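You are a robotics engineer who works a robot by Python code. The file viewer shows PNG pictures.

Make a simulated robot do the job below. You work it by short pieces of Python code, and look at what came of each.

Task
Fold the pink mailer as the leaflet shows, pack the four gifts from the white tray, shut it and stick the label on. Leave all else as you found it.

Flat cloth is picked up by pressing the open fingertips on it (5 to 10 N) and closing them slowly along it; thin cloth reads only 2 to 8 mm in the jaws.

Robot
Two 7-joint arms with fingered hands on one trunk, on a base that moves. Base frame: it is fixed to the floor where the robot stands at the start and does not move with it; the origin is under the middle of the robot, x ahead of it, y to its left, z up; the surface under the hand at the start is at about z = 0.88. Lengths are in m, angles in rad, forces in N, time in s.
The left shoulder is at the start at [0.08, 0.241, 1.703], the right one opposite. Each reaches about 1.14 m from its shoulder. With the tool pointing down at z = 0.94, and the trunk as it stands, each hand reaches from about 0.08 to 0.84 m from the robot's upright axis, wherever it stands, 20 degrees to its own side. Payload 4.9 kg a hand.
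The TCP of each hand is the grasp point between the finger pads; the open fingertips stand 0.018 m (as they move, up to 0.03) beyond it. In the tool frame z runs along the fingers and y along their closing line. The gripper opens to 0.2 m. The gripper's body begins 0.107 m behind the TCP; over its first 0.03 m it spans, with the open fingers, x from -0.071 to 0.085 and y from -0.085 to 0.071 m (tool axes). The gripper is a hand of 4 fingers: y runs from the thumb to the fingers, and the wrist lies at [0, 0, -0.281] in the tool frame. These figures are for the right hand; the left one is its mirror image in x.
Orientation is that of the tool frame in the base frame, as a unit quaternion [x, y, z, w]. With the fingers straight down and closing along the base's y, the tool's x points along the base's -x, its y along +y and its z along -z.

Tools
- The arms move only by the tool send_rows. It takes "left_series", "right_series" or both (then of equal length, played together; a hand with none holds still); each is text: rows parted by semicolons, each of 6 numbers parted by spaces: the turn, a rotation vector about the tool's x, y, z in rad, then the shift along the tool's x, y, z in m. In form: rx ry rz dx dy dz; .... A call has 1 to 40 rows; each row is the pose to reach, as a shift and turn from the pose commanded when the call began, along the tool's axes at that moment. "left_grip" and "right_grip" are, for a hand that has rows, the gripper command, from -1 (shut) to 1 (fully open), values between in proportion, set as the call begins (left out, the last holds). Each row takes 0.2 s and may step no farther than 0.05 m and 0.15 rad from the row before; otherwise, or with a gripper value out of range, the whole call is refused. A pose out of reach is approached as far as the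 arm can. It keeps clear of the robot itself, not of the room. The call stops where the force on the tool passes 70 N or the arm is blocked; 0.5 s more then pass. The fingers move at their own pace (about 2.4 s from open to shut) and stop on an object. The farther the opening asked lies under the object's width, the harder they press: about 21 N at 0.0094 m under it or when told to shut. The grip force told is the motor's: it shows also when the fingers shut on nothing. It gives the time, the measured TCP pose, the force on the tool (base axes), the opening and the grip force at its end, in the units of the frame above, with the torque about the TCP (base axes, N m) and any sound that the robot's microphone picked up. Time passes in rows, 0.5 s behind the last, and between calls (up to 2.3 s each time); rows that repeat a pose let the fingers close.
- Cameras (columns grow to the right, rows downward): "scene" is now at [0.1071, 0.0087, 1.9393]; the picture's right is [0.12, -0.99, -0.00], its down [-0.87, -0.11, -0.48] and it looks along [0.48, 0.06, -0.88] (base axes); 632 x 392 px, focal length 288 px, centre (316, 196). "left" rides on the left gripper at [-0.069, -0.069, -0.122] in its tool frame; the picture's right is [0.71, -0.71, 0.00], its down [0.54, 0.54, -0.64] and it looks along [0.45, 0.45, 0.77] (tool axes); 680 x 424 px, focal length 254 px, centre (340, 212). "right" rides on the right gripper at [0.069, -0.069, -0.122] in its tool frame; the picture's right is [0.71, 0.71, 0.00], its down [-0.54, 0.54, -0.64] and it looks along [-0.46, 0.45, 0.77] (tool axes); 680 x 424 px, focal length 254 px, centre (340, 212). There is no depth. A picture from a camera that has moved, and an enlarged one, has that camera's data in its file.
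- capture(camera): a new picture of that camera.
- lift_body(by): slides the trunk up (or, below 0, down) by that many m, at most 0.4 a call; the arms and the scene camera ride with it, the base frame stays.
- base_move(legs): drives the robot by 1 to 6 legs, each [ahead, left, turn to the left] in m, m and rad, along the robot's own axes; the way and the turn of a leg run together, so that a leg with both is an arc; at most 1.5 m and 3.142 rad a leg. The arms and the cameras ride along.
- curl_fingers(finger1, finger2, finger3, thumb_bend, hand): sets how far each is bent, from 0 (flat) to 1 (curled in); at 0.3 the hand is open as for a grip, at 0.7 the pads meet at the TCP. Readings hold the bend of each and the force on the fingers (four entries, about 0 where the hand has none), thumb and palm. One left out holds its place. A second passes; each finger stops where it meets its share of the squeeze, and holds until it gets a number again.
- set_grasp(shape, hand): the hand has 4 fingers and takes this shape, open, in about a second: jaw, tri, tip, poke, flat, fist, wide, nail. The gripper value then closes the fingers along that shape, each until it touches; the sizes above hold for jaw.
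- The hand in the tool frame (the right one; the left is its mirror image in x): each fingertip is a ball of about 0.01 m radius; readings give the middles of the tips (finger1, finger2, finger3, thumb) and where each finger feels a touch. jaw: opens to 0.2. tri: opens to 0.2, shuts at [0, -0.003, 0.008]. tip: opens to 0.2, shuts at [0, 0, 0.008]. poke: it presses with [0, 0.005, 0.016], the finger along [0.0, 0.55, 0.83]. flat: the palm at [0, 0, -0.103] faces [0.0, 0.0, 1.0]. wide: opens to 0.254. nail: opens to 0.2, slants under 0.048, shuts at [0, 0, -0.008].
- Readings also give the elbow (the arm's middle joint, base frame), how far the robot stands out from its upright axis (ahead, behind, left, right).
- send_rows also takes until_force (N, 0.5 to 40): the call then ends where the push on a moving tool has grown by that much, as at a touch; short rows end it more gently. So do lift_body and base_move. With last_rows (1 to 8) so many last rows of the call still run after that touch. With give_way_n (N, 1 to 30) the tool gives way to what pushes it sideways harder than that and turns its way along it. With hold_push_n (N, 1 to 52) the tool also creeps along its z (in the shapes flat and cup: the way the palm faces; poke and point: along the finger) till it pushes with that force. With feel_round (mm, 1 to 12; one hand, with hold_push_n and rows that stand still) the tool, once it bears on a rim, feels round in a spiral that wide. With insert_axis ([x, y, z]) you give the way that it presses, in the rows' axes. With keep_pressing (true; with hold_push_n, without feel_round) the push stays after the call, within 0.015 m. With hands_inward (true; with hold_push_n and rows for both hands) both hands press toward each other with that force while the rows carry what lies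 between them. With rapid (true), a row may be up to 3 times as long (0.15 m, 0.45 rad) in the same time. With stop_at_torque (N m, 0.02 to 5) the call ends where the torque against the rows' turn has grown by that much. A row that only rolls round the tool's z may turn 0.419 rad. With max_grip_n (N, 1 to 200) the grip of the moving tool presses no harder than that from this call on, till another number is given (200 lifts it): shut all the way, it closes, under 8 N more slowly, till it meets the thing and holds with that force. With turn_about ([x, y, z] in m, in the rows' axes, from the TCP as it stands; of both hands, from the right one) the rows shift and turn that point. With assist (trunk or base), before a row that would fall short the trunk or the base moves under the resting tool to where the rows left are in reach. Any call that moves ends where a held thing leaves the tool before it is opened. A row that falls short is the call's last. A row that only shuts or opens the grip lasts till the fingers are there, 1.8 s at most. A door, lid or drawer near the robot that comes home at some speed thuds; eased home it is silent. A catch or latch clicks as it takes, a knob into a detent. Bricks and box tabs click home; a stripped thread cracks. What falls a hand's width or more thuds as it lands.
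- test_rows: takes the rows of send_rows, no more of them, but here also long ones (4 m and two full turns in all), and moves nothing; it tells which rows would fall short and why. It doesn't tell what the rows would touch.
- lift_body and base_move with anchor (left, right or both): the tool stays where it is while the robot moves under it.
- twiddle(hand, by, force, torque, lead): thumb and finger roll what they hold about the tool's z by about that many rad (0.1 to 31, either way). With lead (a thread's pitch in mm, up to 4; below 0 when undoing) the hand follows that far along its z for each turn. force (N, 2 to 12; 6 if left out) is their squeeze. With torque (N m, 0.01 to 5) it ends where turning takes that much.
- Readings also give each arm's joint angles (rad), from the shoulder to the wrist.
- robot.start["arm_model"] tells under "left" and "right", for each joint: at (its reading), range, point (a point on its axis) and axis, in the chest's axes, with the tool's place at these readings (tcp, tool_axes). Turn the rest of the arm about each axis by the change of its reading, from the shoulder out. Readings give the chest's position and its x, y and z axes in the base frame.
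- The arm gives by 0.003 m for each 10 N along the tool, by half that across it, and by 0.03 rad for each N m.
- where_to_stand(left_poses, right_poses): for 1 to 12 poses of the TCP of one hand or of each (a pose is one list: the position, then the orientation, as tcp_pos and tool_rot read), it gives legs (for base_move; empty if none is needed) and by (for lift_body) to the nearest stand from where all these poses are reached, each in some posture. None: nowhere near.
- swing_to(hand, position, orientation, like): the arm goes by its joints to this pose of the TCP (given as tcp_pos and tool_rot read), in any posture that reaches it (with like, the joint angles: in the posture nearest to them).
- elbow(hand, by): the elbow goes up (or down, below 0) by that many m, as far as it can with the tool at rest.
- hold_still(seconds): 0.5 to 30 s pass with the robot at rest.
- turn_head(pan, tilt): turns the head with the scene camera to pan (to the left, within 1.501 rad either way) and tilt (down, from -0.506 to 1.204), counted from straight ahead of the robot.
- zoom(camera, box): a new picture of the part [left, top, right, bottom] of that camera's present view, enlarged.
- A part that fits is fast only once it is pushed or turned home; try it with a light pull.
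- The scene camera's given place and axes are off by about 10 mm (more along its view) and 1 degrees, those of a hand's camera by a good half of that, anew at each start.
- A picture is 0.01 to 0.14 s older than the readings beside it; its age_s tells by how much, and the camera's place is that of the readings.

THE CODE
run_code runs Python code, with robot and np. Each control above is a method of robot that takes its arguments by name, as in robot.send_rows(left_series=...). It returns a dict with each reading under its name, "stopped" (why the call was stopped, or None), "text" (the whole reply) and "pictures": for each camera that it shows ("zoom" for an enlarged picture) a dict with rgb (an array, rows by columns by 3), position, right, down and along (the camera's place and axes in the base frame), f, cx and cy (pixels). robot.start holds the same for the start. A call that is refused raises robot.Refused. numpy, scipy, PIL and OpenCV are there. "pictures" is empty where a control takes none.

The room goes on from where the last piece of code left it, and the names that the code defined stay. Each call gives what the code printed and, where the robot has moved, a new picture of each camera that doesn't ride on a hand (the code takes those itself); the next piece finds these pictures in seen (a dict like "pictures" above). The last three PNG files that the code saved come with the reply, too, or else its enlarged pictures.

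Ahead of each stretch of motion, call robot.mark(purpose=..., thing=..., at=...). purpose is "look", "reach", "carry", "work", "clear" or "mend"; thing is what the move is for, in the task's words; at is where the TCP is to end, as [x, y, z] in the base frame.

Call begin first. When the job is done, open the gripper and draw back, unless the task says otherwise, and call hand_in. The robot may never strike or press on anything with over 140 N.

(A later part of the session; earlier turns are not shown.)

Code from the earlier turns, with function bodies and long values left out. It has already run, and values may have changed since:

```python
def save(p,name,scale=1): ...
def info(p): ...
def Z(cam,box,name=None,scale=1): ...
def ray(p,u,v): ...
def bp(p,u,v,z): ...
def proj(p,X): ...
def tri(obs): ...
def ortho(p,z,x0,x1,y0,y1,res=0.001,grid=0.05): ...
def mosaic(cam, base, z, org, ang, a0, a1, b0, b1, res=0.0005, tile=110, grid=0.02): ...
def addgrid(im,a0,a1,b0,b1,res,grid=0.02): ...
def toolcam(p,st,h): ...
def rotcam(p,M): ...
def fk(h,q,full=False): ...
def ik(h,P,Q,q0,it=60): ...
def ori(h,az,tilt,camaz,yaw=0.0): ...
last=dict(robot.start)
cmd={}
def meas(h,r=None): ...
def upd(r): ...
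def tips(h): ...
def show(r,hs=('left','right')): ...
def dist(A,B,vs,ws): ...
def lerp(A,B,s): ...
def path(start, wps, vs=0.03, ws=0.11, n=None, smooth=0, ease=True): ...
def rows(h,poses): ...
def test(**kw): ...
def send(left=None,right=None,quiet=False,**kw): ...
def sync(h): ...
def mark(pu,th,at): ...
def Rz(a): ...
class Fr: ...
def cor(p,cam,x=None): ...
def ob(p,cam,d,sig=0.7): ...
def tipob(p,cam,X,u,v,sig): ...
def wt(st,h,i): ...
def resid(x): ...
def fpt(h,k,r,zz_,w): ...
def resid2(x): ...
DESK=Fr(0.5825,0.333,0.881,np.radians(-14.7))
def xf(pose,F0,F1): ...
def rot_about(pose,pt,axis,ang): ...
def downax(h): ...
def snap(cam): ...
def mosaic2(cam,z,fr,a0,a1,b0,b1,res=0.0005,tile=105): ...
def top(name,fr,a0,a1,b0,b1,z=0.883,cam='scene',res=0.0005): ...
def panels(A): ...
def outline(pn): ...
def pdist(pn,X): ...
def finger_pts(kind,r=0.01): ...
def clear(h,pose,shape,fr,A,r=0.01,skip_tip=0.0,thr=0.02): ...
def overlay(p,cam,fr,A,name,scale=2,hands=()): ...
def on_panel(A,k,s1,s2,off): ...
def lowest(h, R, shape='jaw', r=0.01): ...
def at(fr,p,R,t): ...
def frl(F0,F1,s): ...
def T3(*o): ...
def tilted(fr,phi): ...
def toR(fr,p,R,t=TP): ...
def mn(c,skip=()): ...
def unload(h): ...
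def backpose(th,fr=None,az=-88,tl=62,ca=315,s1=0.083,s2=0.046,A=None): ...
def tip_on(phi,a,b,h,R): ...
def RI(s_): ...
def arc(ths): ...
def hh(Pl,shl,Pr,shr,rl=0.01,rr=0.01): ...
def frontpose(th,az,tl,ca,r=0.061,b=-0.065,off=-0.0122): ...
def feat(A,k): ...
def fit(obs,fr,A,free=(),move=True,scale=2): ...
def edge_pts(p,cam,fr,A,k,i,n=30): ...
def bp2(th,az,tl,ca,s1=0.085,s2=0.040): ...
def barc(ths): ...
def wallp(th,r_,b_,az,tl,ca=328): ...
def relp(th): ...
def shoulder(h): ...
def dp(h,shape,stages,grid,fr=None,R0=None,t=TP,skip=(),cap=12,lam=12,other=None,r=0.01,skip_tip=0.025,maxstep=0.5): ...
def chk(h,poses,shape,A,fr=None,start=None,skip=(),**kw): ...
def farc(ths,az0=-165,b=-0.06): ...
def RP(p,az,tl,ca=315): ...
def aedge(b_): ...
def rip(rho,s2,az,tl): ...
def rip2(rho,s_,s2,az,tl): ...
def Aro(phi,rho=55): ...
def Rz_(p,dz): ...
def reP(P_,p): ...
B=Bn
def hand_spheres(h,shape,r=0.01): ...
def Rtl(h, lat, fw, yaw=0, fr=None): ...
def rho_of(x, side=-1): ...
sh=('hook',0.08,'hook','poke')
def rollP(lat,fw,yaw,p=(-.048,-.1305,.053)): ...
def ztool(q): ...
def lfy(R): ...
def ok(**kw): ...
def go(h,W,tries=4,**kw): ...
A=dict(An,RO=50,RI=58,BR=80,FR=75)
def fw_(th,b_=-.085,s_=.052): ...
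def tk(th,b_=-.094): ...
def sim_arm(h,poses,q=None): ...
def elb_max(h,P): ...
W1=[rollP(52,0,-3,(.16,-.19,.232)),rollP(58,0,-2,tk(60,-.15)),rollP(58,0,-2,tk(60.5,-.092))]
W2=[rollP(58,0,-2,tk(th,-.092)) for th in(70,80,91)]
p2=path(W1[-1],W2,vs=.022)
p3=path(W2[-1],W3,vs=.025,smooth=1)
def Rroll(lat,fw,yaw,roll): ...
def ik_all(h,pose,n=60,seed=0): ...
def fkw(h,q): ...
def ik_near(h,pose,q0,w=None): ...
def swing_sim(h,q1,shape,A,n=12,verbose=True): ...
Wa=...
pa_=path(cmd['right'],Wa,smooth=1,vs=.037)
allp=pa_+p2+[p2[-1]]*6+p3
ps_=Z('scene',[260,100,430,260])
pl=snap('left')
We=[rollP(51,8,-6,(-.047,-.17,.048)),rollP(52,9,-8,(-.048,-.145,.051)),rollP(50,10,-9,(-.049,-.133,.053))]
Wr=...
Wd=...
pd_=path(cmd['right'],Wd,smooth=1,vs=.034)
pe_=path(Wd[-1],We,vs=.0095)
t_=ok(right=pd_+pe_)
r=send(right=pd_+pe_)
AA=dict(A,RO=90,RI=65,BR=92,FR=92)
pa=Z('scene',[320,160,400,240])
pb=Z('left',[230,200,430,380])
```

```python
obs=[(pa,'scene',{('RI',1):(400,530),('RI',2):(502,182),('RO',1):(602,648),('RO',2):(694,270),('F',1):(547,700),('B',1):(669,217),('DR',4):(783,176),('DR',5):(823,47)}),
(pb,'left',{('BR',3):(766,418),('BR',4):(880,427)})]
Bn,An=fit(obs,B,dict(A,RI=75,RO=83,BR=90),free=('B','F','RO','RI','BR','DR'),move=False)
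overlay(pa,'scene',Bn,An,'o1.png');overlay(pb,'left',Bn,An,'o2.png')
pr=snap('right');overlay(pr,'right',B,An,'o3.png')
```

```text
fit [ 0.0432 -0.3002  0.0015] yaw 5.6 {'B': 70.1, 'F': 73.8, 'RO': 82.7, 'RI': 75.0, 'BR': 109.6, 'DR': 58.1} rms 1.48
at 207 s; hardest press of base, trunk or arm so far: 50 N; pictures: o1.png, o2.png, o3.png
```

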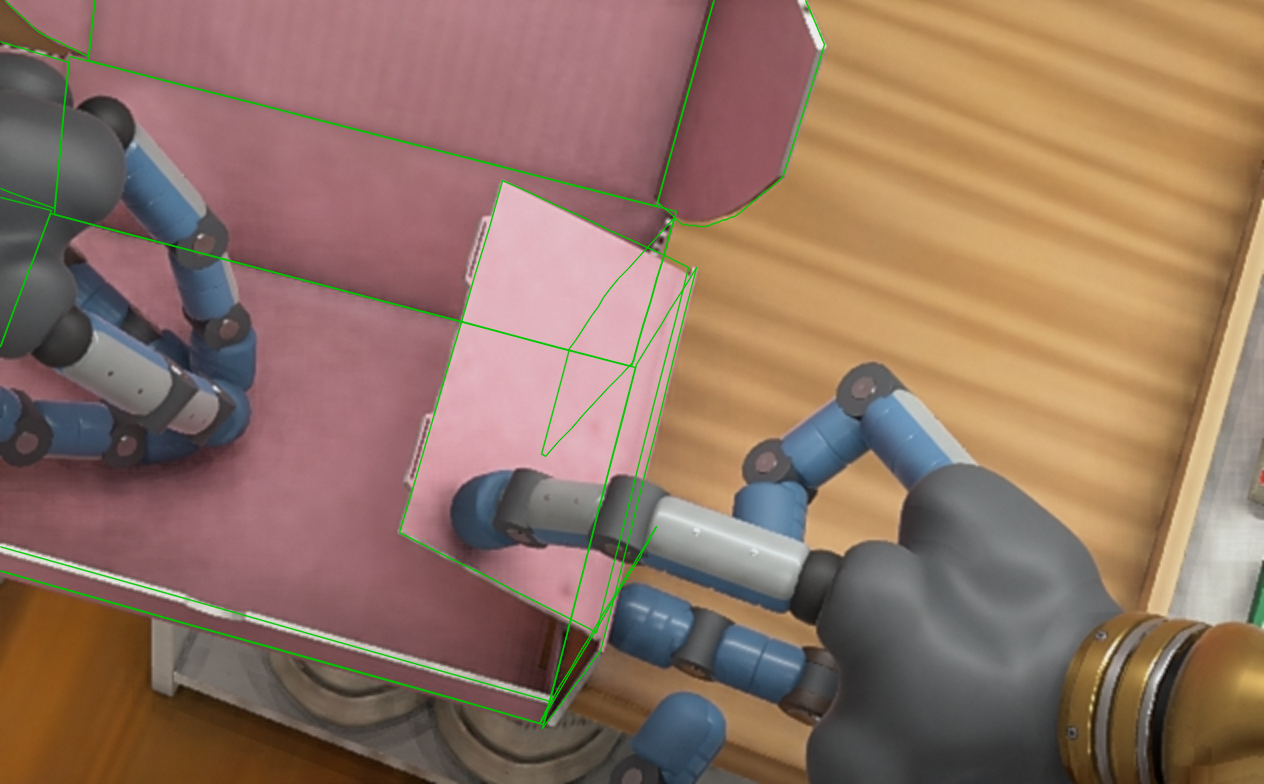

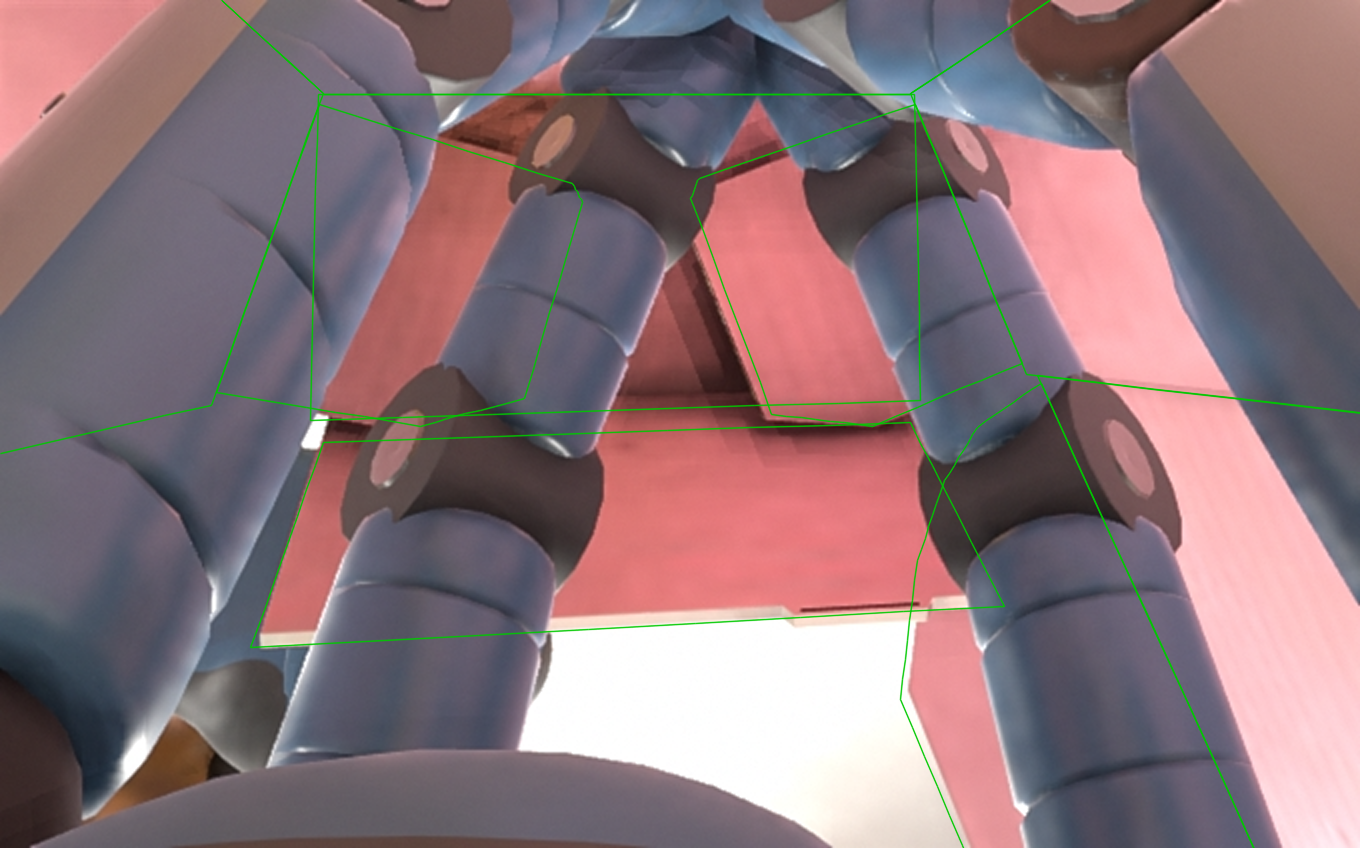

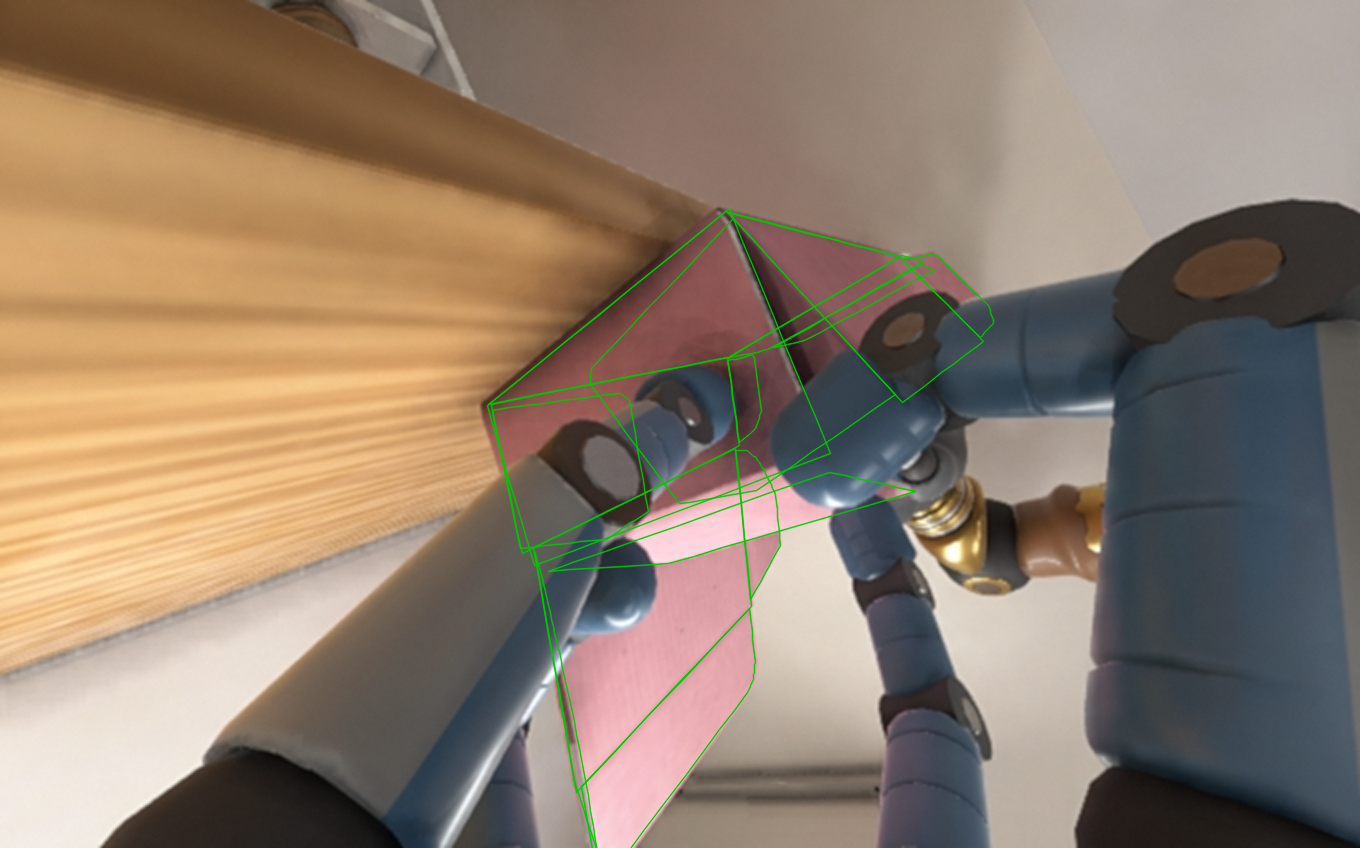

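```python
A=dict(An,BR=97,FR=88)
mark('work','pink mailer: hold front and back walls upright',B.w(np.array([0,-.1135,.066])))
r=upd(robot.curl_fingers(finger1=0.28,finger3=0.28,thumb_bend=0.60,hand='right'))
print(last['right_fingertips'],last['right_bend'])
r=upd(robot.hold_still(seconds=3.0))
print(last['right_fingertips'],last['right_bend'],last['right_finger forces'],r['left_force'])
print(B.l(tips('right')).round(4))
pa=Z('scene',[310,150,410,250]);overlay(pa,'scene',B,A,'o1.png')
```

```text
[[0.0431, 0.0, -0.024], [0.0047, 0.0789, 0.0088], [-0.0429, -0.0001, -0.0241], [0.0001, -0.0393, 0.0187]] [0.65, 0.42, 0.65, 0.7]
[[0.0678, -0.0003, 0.0007], [-0.0063, 0.0812, 0.0063], [-0.0686, 0.0004, 0.0013], [0.0007, -0.0428, 0.0154]] [0.47, 0.42, 0.47, 0.62] [0.0, 0.6, 0.0, 0.0, 0.0, 0.0] [-2.4, -0.5, 29.8]
[[-0.1173 -0.1314  0.0438]
 [-0.0465 -0.0852  0.1146]
 [ 0.0156 -0.1513  0.0676]
 [-0.0472 -0.1585  0.014 ]]
at 211 s; hardest press of base, trunk or arm so far: 50 N; pictures: scene, o1.png
```

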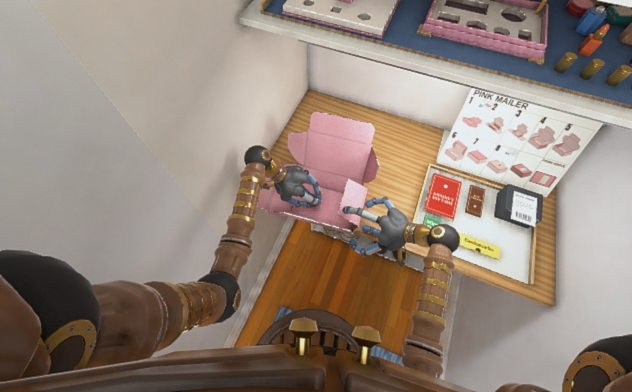

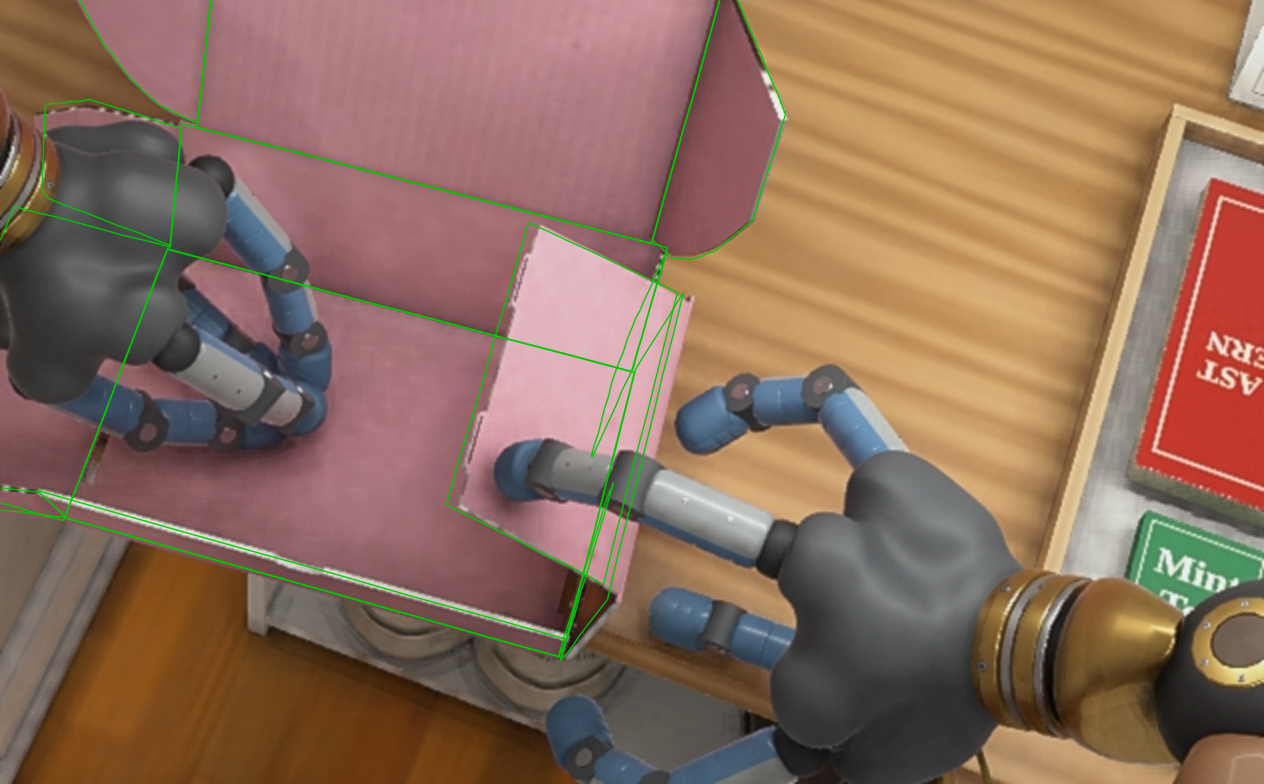

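```python
C0=rollP(51,0,0,(0.001,-.138,.059))
pp=path(cmd['right'],[rollP(50,6,-6,(-.035,-.139,.060)),C0],n=13,smooth=1)
r=send(right=pp)
print(last['right_fingertips'],last['right_bend'],last.get('right_touch'),r['left_force'])
print(B.l(tips('right')).round(4))
pa=Z('scene',[310,150,410,250]);overlay(pa,'scene',B,A,'o1.png')
pr=snap('right');overlay(pr,'right',B,A,'o3.png')
```

```text
t 214.5 stopped: None
  | right joints allow a turn about the tool's z of: [4.538, -1.396]
  | hardest press of base, trunk or arm so far: 50 N
  | stops so far: 2
  right tcp [0.5256, -0.114, 0.945] F [-0.1, -0.3, 0.2] M [0.05, -0.05, -0.01] w 0.1029 ff [0.1, 0.5, 0.0, 0.0, 0.1, 0.1] q [0.358, -0.017, -0.138, 1.609, 0.887, -1.623, -1.59] elb [0.0855, -0.2411, 1.156] dcmd [-0.6 -3.1 -1.5]
[[0.1095, -0.0005, 0.0071], [-0.0032, 0.0775, 0.0081], [-0.1104, -0.0011, 0.0075], [0.0007, -0.0428, 0.0154]] [0.3, 0.43, 0.3, 0.62] [None, [0.0035, 0.0797, 0.0195], None, None] [-2.0, 0.8, 29.8]
[[-1.086e-01 -1.419e-01  5.750e-02]
 [ 4.200e-03 -9.210e-02  1.174e-01]
 [ 1.113e-01 -1.426e-01  5.700e-02]
 [ 1.000e-04 -1.625e-01  1.960e-02]]
at 214 s; hardest press of base, trunk or arm so far: 50 N; pictures: scene, o1.png, o3.png
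```

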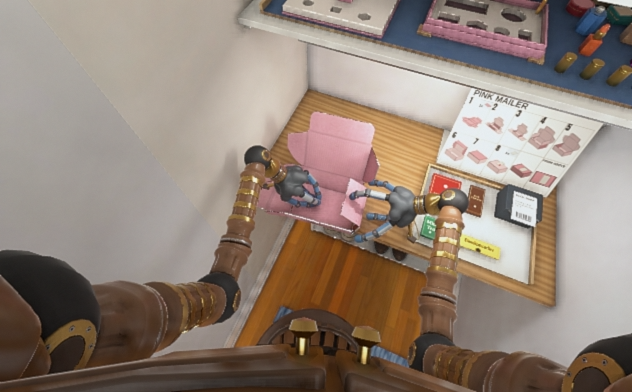

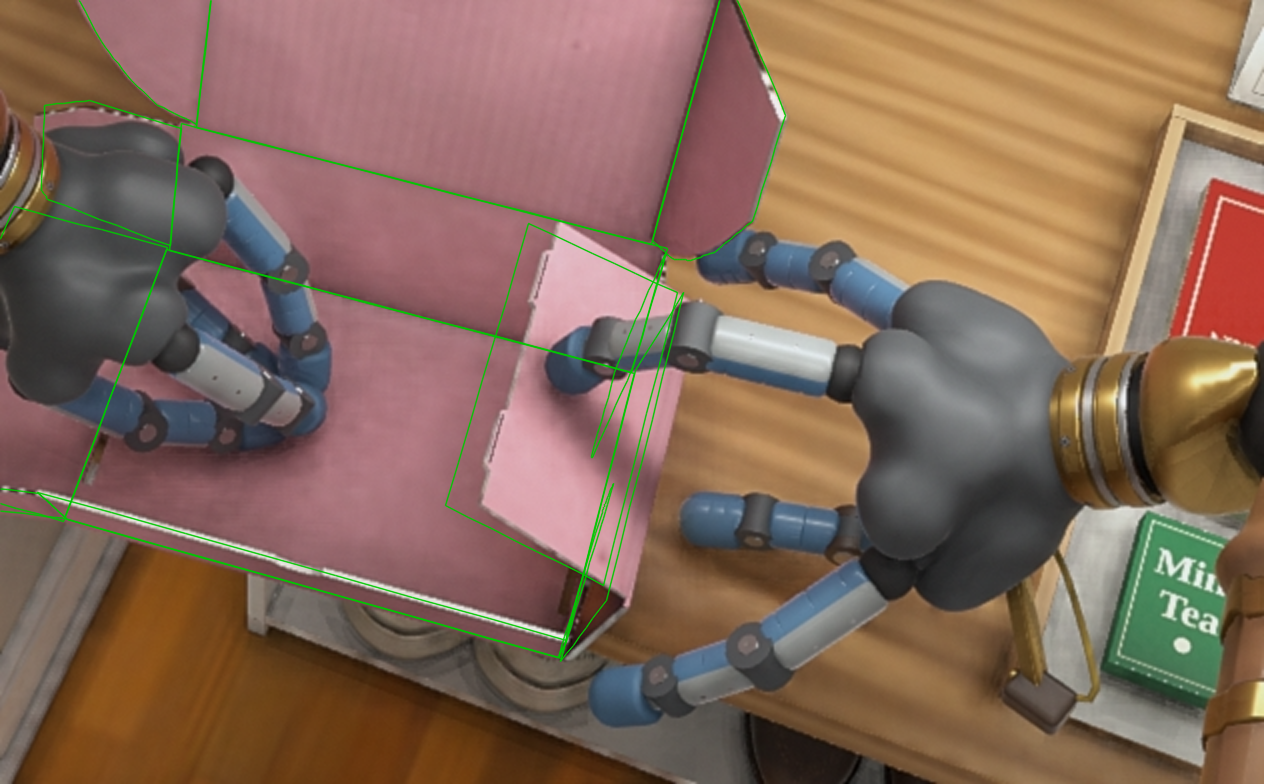

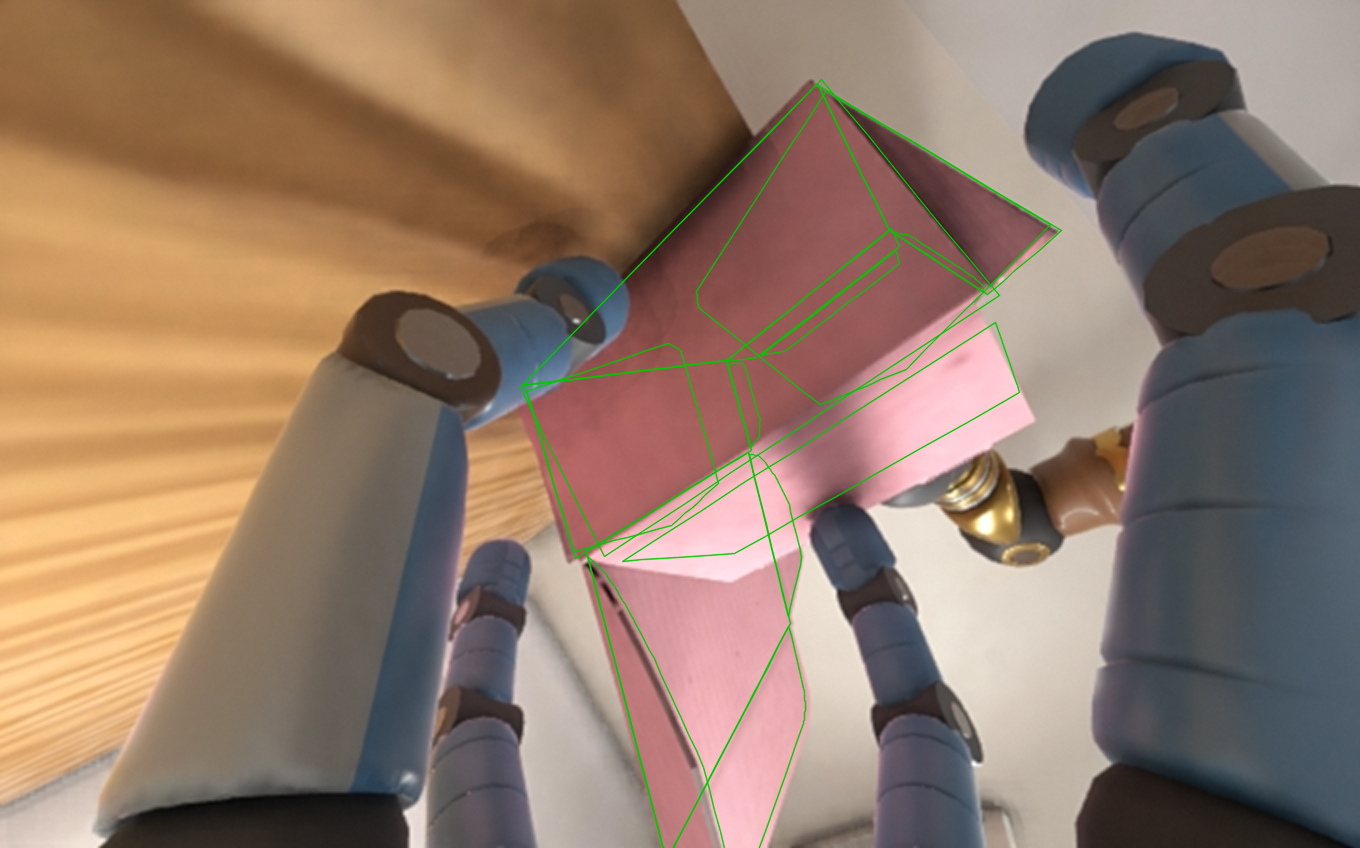

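```python
C1=rollP(54,0,0,(0.002,-.1095,.0625))
r=go('right',[C1],vs=.005,ws=.03)
print(last['right_fingertips'],last['right_bend'],last.get('right_touch'),r['left_force'])
print(B.l(tips('right')).round(4))
T_=B.l(tips('right'))
if r['stopped'] is None and T_[0,1]>-.118 and T_[2,1]>-.118:
    r=upd(robot.curl_fingers(finger1=0.385,finger3=0.385,hand='right'))
    print(last['right_fingertips'],last['right_bend'],last['right_finger forces'])
    print(B.l(tips('right')).round(4))
AA=dict(A,B=90,F=90,RO=90,RI=62,BR=91,FR=91)
pa=Z('scene',[310,150,410,250]);overlay(pa,'scene',B,AA,'o1.png')
pb=Z('left',[230,200,430,380]);overlay(pb,'left',B,AA,'o2.png')
pr=snap('right');overlay(pr,'right',B,AA,'o3.png')
```

```text
t 216.6 stopped: None
  | right joints allow a turn about the tool's z of: [4.538, -1.396]
  | hardest press of base, trunk or arm so far: 50 N
  | stops so far: 2
  right tcp [0.5306, -0.0882, 0.9487] F [-0.6, -1.7, 0.6] M [0.04, 0.0, -0.01] w 0.1057 ff [0.1, 0.7, 0.2, 0.0, 1.8, 0.0] q [0.337, -0.016, -0.157, 1.585, 0.939, -1.58, -1.583] elb [0.0868, -0.2403, 1.1555] dcmd [-1.1 -5.  -1. ]
[[0.1131, 0.0005, 0.0068], [-0.0026, 0.0813, 0.0077], [-0.1133, 0.0006, 0.0074], [0.0003, -0.0416, 0.0126]] [0.28, 0.42, 0.28, 0.61] [None, [-0.0024, 0.0763, 0.0165], None, [-0.0003, -0.0358, 0.0193]] [-1.6, 0.5, 30.4]
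[[-0.1114 -0.1152  0.0624]
 [ 0.0043 -0.0671  0.1274]
 [ 0.115  -0.1149  0.0625]
 [ 0.0014 -0.1354  0.0251]]
[[0.1026, -0.0001, 0.0081], [-0.0021, 0.0771, 0.0091], [-0.1069, 0.0001, 0.0075], [-0.0002, -0.0456, 0.0152]] [0.33, 0.43, 0.31, 0.61] [0.8, 1.2, 0.6, 0.0, 0.2, 0.0]
[[-0.1003 -0.1141  0.0624]
 [ 0.0043 -0.068   0.1244]
 [ 0.1092 -0.1147  0.0632]
 [ 0.0025 -0.1353  0.0216]]
at 218 s; hardest press of base, trunk or arm so far: 50 N; pictures: scene, o1.png, o2.png, o3.png
```

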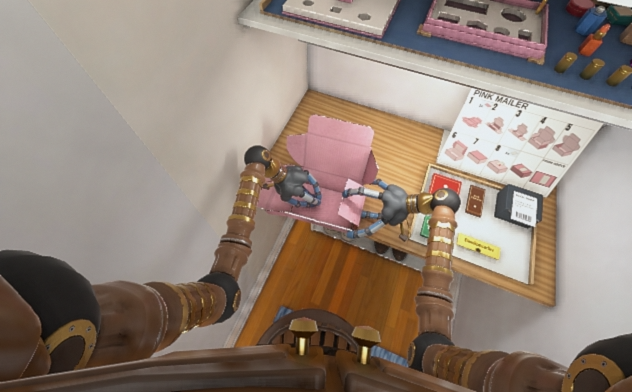

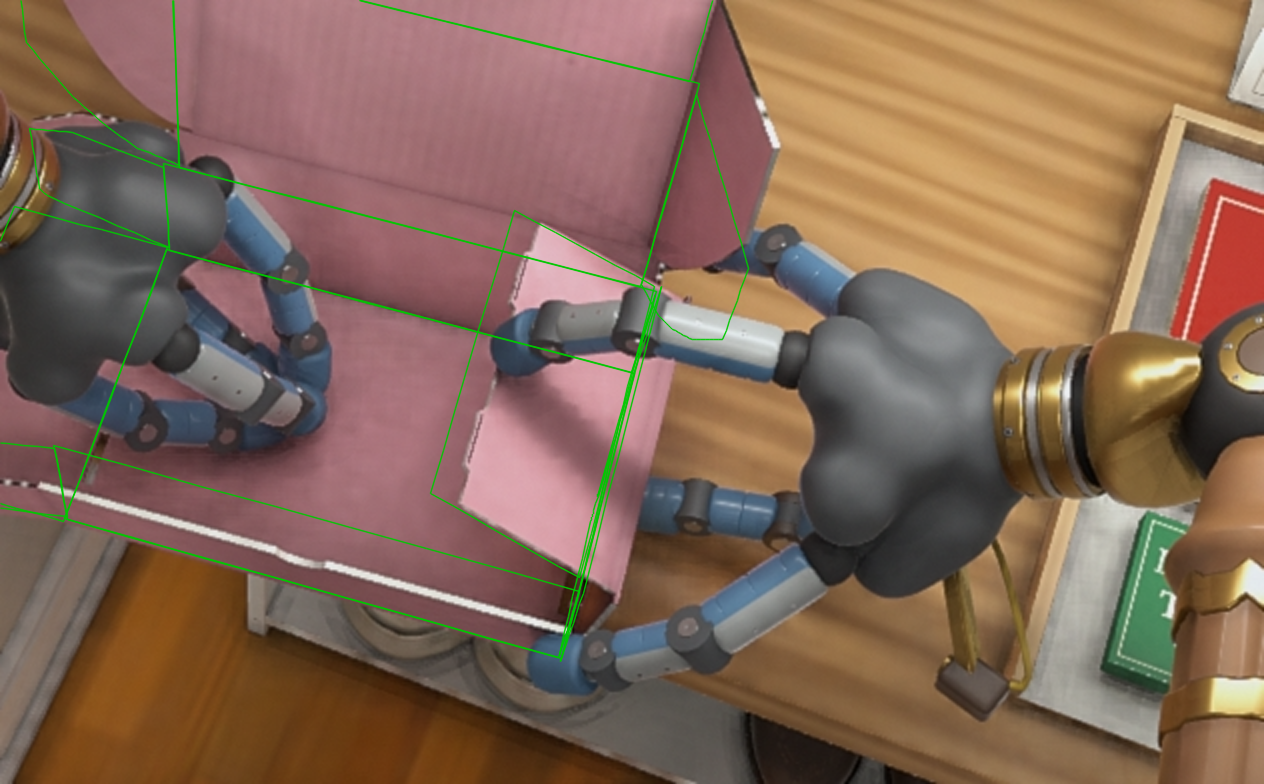

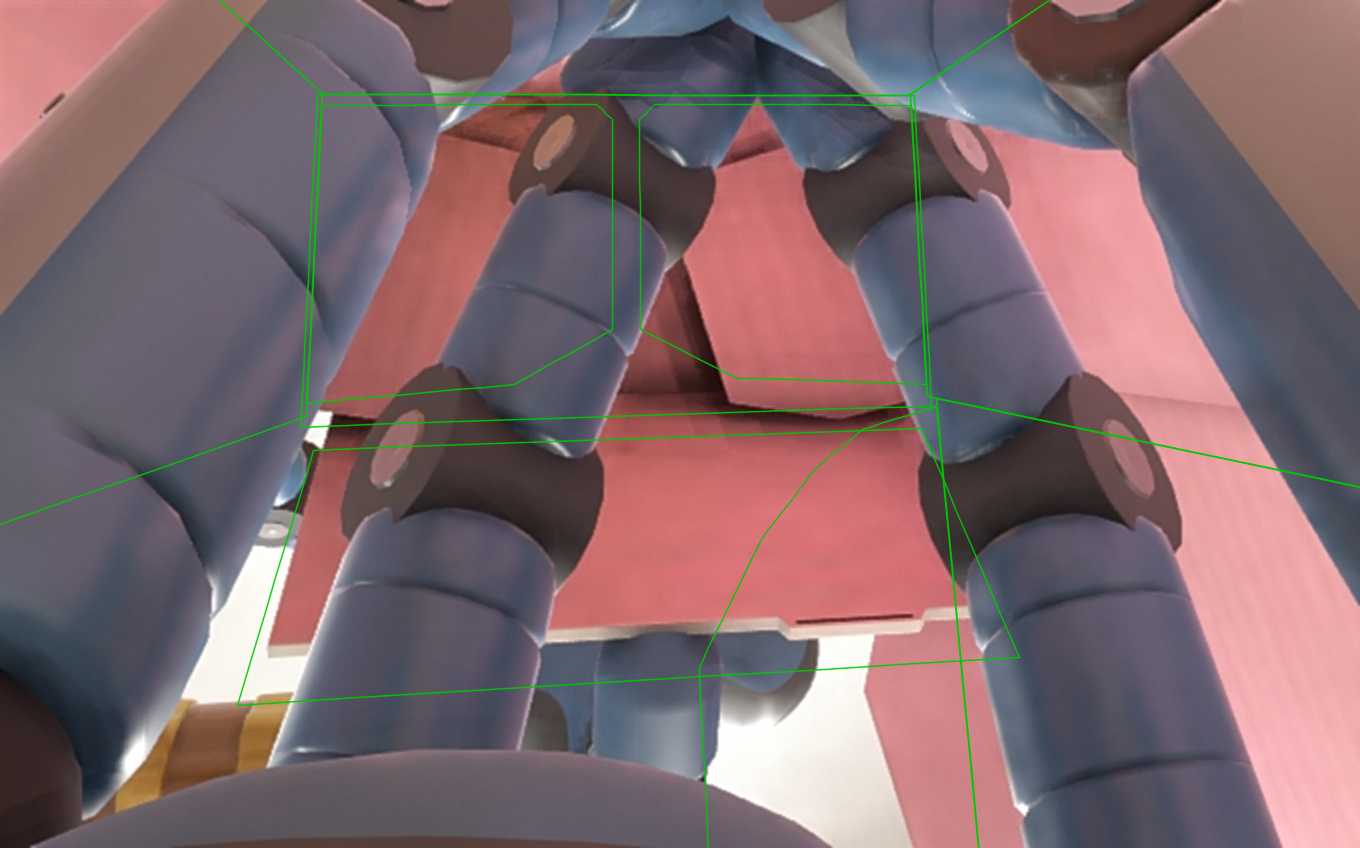

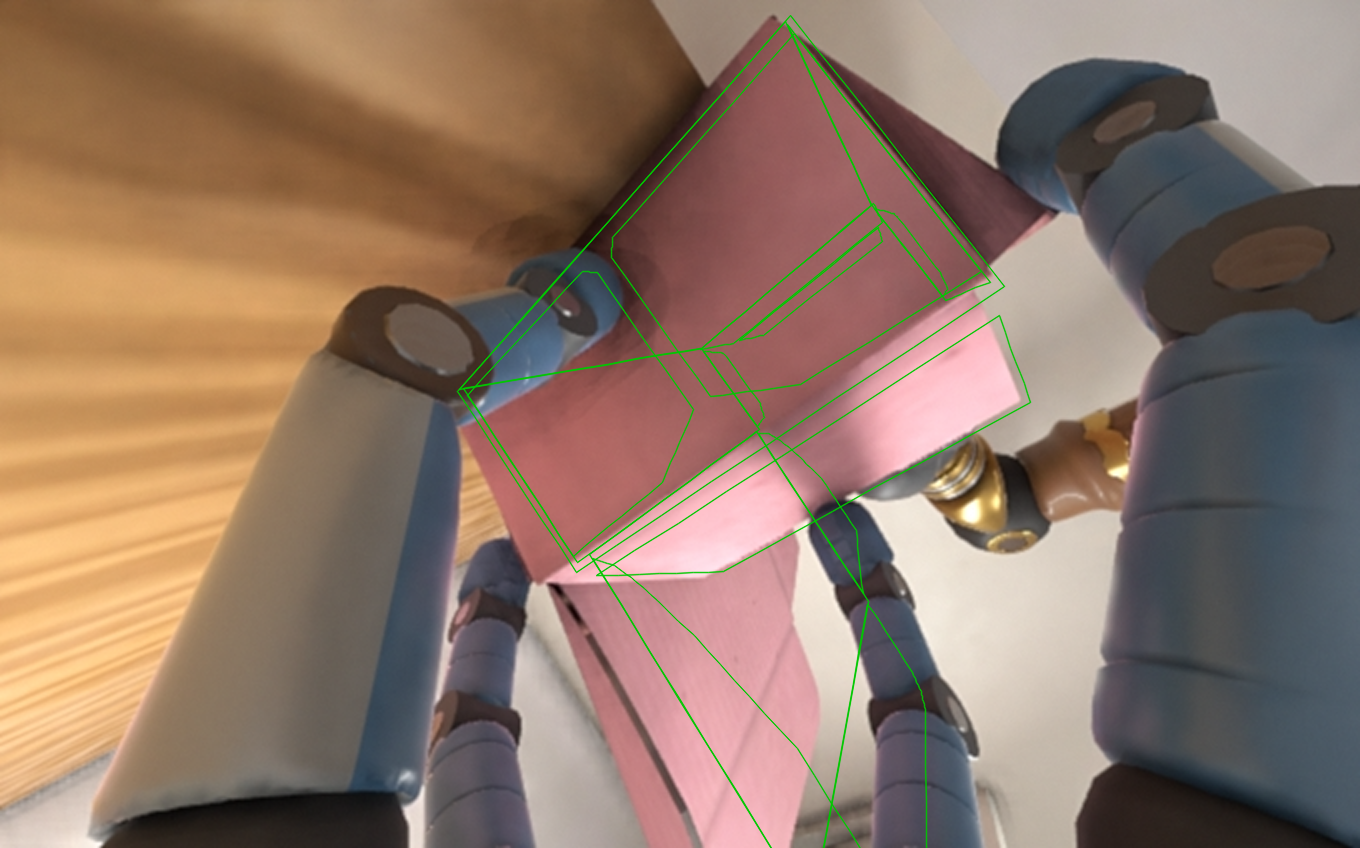

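```python
C2=rollP(54,0,0,(0.0005,-.1062,.0635))
r=send(right=path(cmd['right'],[C2],n=4)+[C2]*6)
print(last['right_fingertips'],last['right_bend'],last.get('right_touch'),r['left_force'])
print(B.l(tips('right')).round(4))
pa=Z('scene',[310,150,410,250]);overlay(pa,'scene',B,AA,'o1.png')
pb=Z('left',[230,200,430,380]);overlay(pb,'left',B,AA,'o2.png')
pr=snap('right');overlay(pr,'right',B,AA,'o3.png')
```

```text
t 220.1 stopped: None
  | right joints allow a turn about the tool's z of: [4.538, -1.396]
  | hardest press of base, trunk or arm so far: 50 N
  | stops so far: 2
  right tcp [0.5288, -0.0843, 0.9498] F [-0.8, -4.9, -2.7] M [-0.13, 0.01, -0.03] w 0.0926 ff [0.7, 0.3, 0.5, 0.1, 4.4, 0.0] q [0.332, -0.021, -0.161, 1.599, 0.932, -1.578, -1.569] elb [0.0867, -0.2412, 1.1576] dcmd [-2.  -4.6 -0.9]
[[0.1, 0.0002, 0.008], [-0.0004, 0.0795, 0.0083], [-0.1069, 0.0001, 0.0075], [0.0002, -0.0398, 0.0134]] [0.34, 0.42, 0.31, 0.62] [[0.0916, 0.0013, 0.0037], None, [-0.0997, 0.0027, -0.0006], [-0.0003, -0.0345, 0.02]] [-2.2, 1.4, 29.3]
[[-0.1007 -0.1107  0.0629]
 [-0.     -0.0636  0.1263]
 [ 0.1062 -0.1119  0.0628]
 [-0.001  -0.1304  0.0273]]
at 220 s; hardest press of base, trunk or arm so far: 50 N; pictures: scene, o1.png, o2.png, o3.png
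```

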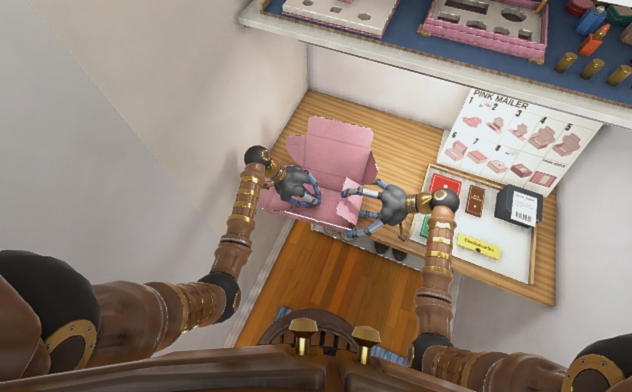

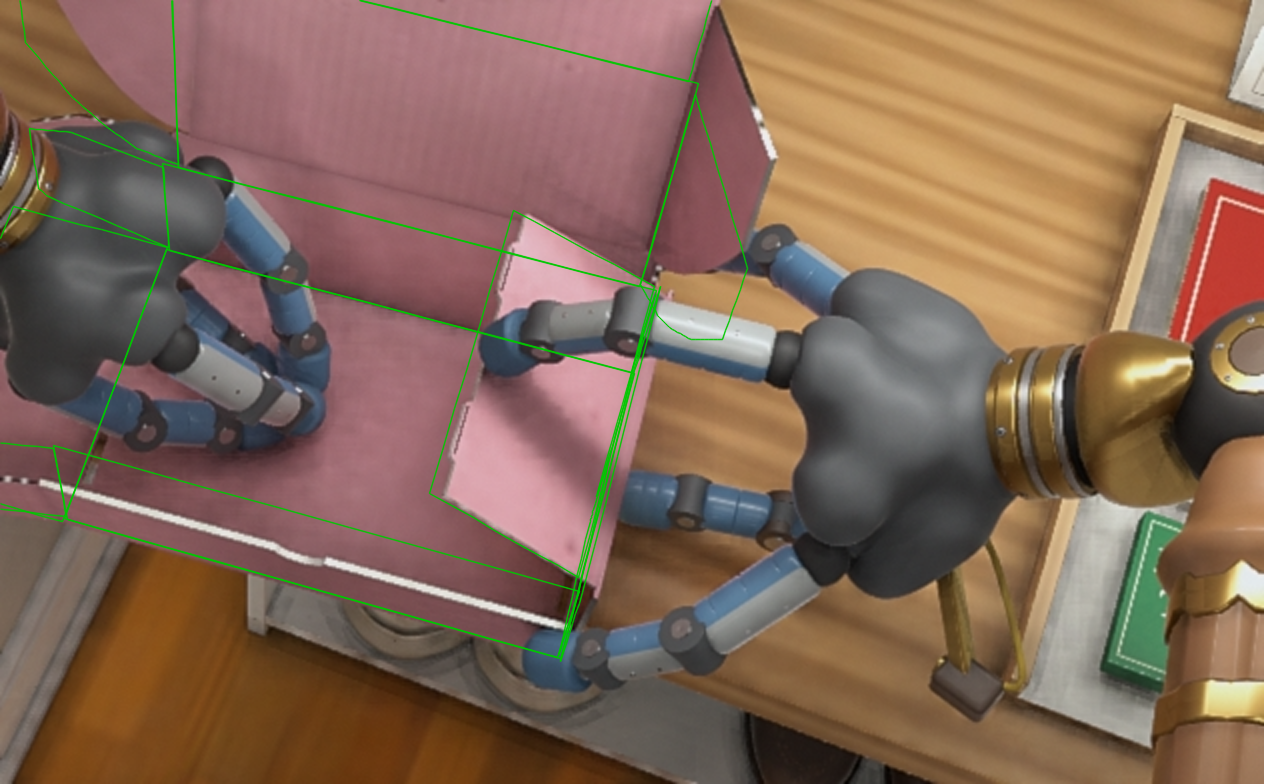

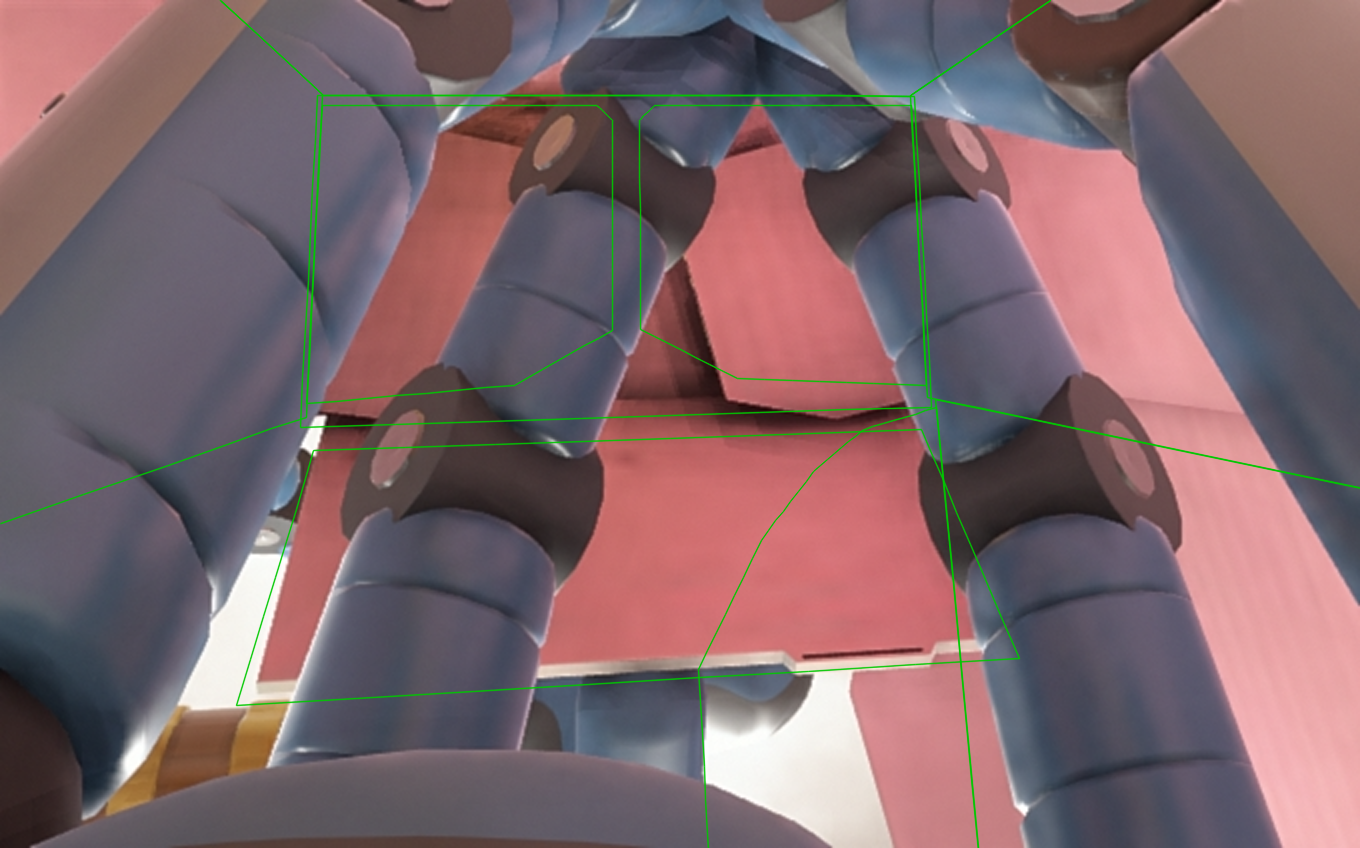

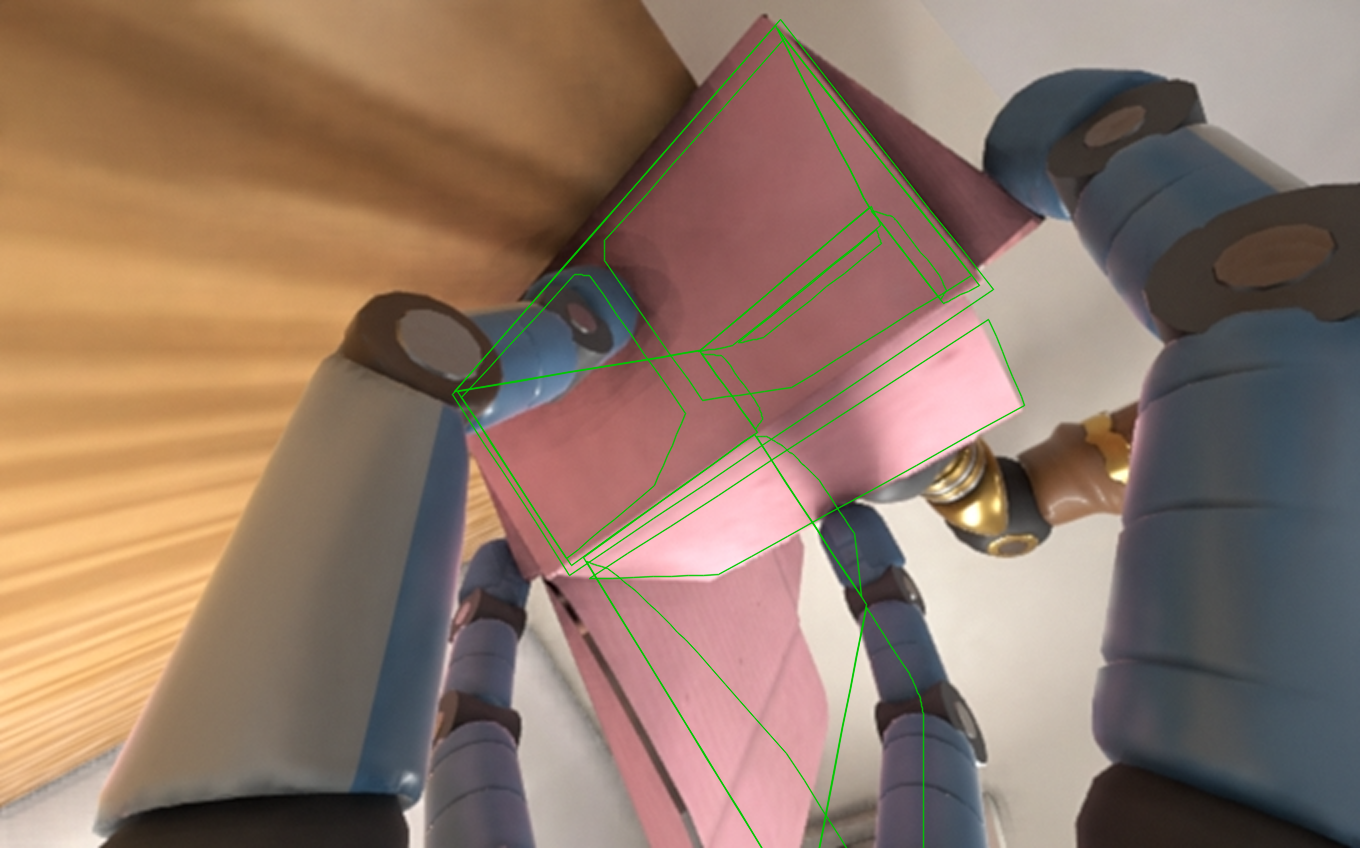

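```python
r=upd(robot.curl_fingers(finger1=0.39,finger3=0.39,hand='right'))
print(r['text'][:200] if r['stopped'] else '',last['right_fingertips'],last['right_bend'],last['right_finger forces'],last['right_grip_force'])
print(B.l(tips('right')).round(4))
print([l for l in r['text'].split('\n') if l.startswith('right_') or not l.startswith('left')])
```

```text
[[0.0936, 0.0, 0.0095], [0.0003, 0.0802, 0.0068], [-0.0978, 0.0004, 0.0089], [0.0003, -0.0369, 0.0132]] [0.36, 0.42, 0.35, 0.62] [0.6, 0.0, 0.8, 0.1, 4.5, 0.0] 3.3
[[-0.0943 -0.1093  0.0618]
 [-0.0009 -0.0642  0.128 ]
 [ 0.0971 -0.11    0.0624]
 [-0.0011 -0.1284  0.0298]]
['time: 221.4', 'right_tcp_pos: [0.5288, -0.0839, 0.9499]', 'right_tool_rot: [0.072, 0.889, 0.45, 0.036]', 'right_force: [-0.6, -3.5, -1.2]', 'right_mean force: [-0.51, -2.71, -0.9]', 'right_moment: [-0.13, 0.04, 0.0]', 'right_grip_width: 0.0865', 'right_grip_force: 3.3', 'right_shape: fingers', 'right_bend: [0.36, 0.42, 0.35, 0.62]', 'right_finger forces: [0.6, 0.0, 0.8, 0.1, 4.5, 0.0]', 'right_fingertips: [[0.0936, 0.0, 0.0095], [0.0003, 0.0802, 0.0068], [-0.0978, 0.0004, 0.0089], [0.0003, -0.0369, 0.0132]]', 'right_touch: [[0.0861, 0.0008, 0.0078], -, [-0.089, 0.0009, 0.006], [0.0, -0.0323, 0.0187]]', 'right_joint angles: [0.332, -0.019, -0.161, 1.597, 0.932, -1.578, -1.571]', 'right_elbow: [0.0867, -0.2412, 1.1576]', 'trunk travel left (down, up): [-0.621, 0.219]', 'robot x, y, heading: [-0.0287, 0.0074, 0.002]', 'stands out: [0.67, 0.3, 0.325, 0.378]', 'chest position: [-0.0282, 0.0054, 1.6028]', 'chest axes: [[1.0, 0.0043, -0.0009], [-0.0043, 1.0, 0.0007], [0.0009, -0.0007, 1.0]]', 'head pan, tilt: [0.122, 1.065]', 'hardest press of base, trunk or arm so far: 50 N', 'stops so far: 2']
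at 222 s; hardest press of base, trunk or arm so far: 50 N; pictures: scene
```

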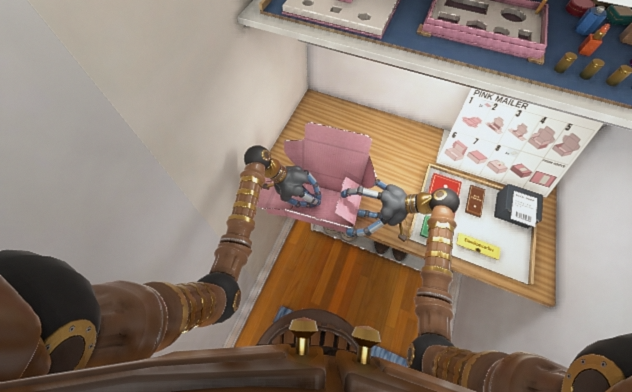

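```python
r=upd(robot.curl_fingers(finger1=0.395,finger3=0.395,hand='right'))
print(last['right_fingertips'],last['right_bend'],last['right_finger forces'],last['right_force'])
print(B.l(tips('right')).round(4))
pa=Z('scene',[310,150,410,250]);overlay(pa,'scene',B,AA,'o1.png')
pb=Z('left',[230,200,430,380]);overlay(pb,'left',B,AA,'o2.png')
pr=snap('right');overlay(pr,'right',B,AA,'o3.png')
```

```text
[[0.0878, 0.0006, 0.0081], [-0.001, 0.0805, 0.0074], [-0.0952, 0.0004, 0.0087], [-0.0004, -0.0432, 0.0155]] [0.39, 0.42, 0.36, 0.62] [0.3, 0.1, 0.6, 0.0, 3.3, 0.0] [-0.9, -3.4, -2.0]
[[-0.0872 -0.1099  0.0615]
 [ 0.0016 -0.0632  0.1265]
 [ 0.0958 -0.1097  0.0614]
 [ 0.0011 -0.1299  0.022 ]]
at 223 s; hardest press of base, trunk or arm so far: 50 N; pictures: scene, o1.png, o2.png, o3.png
```

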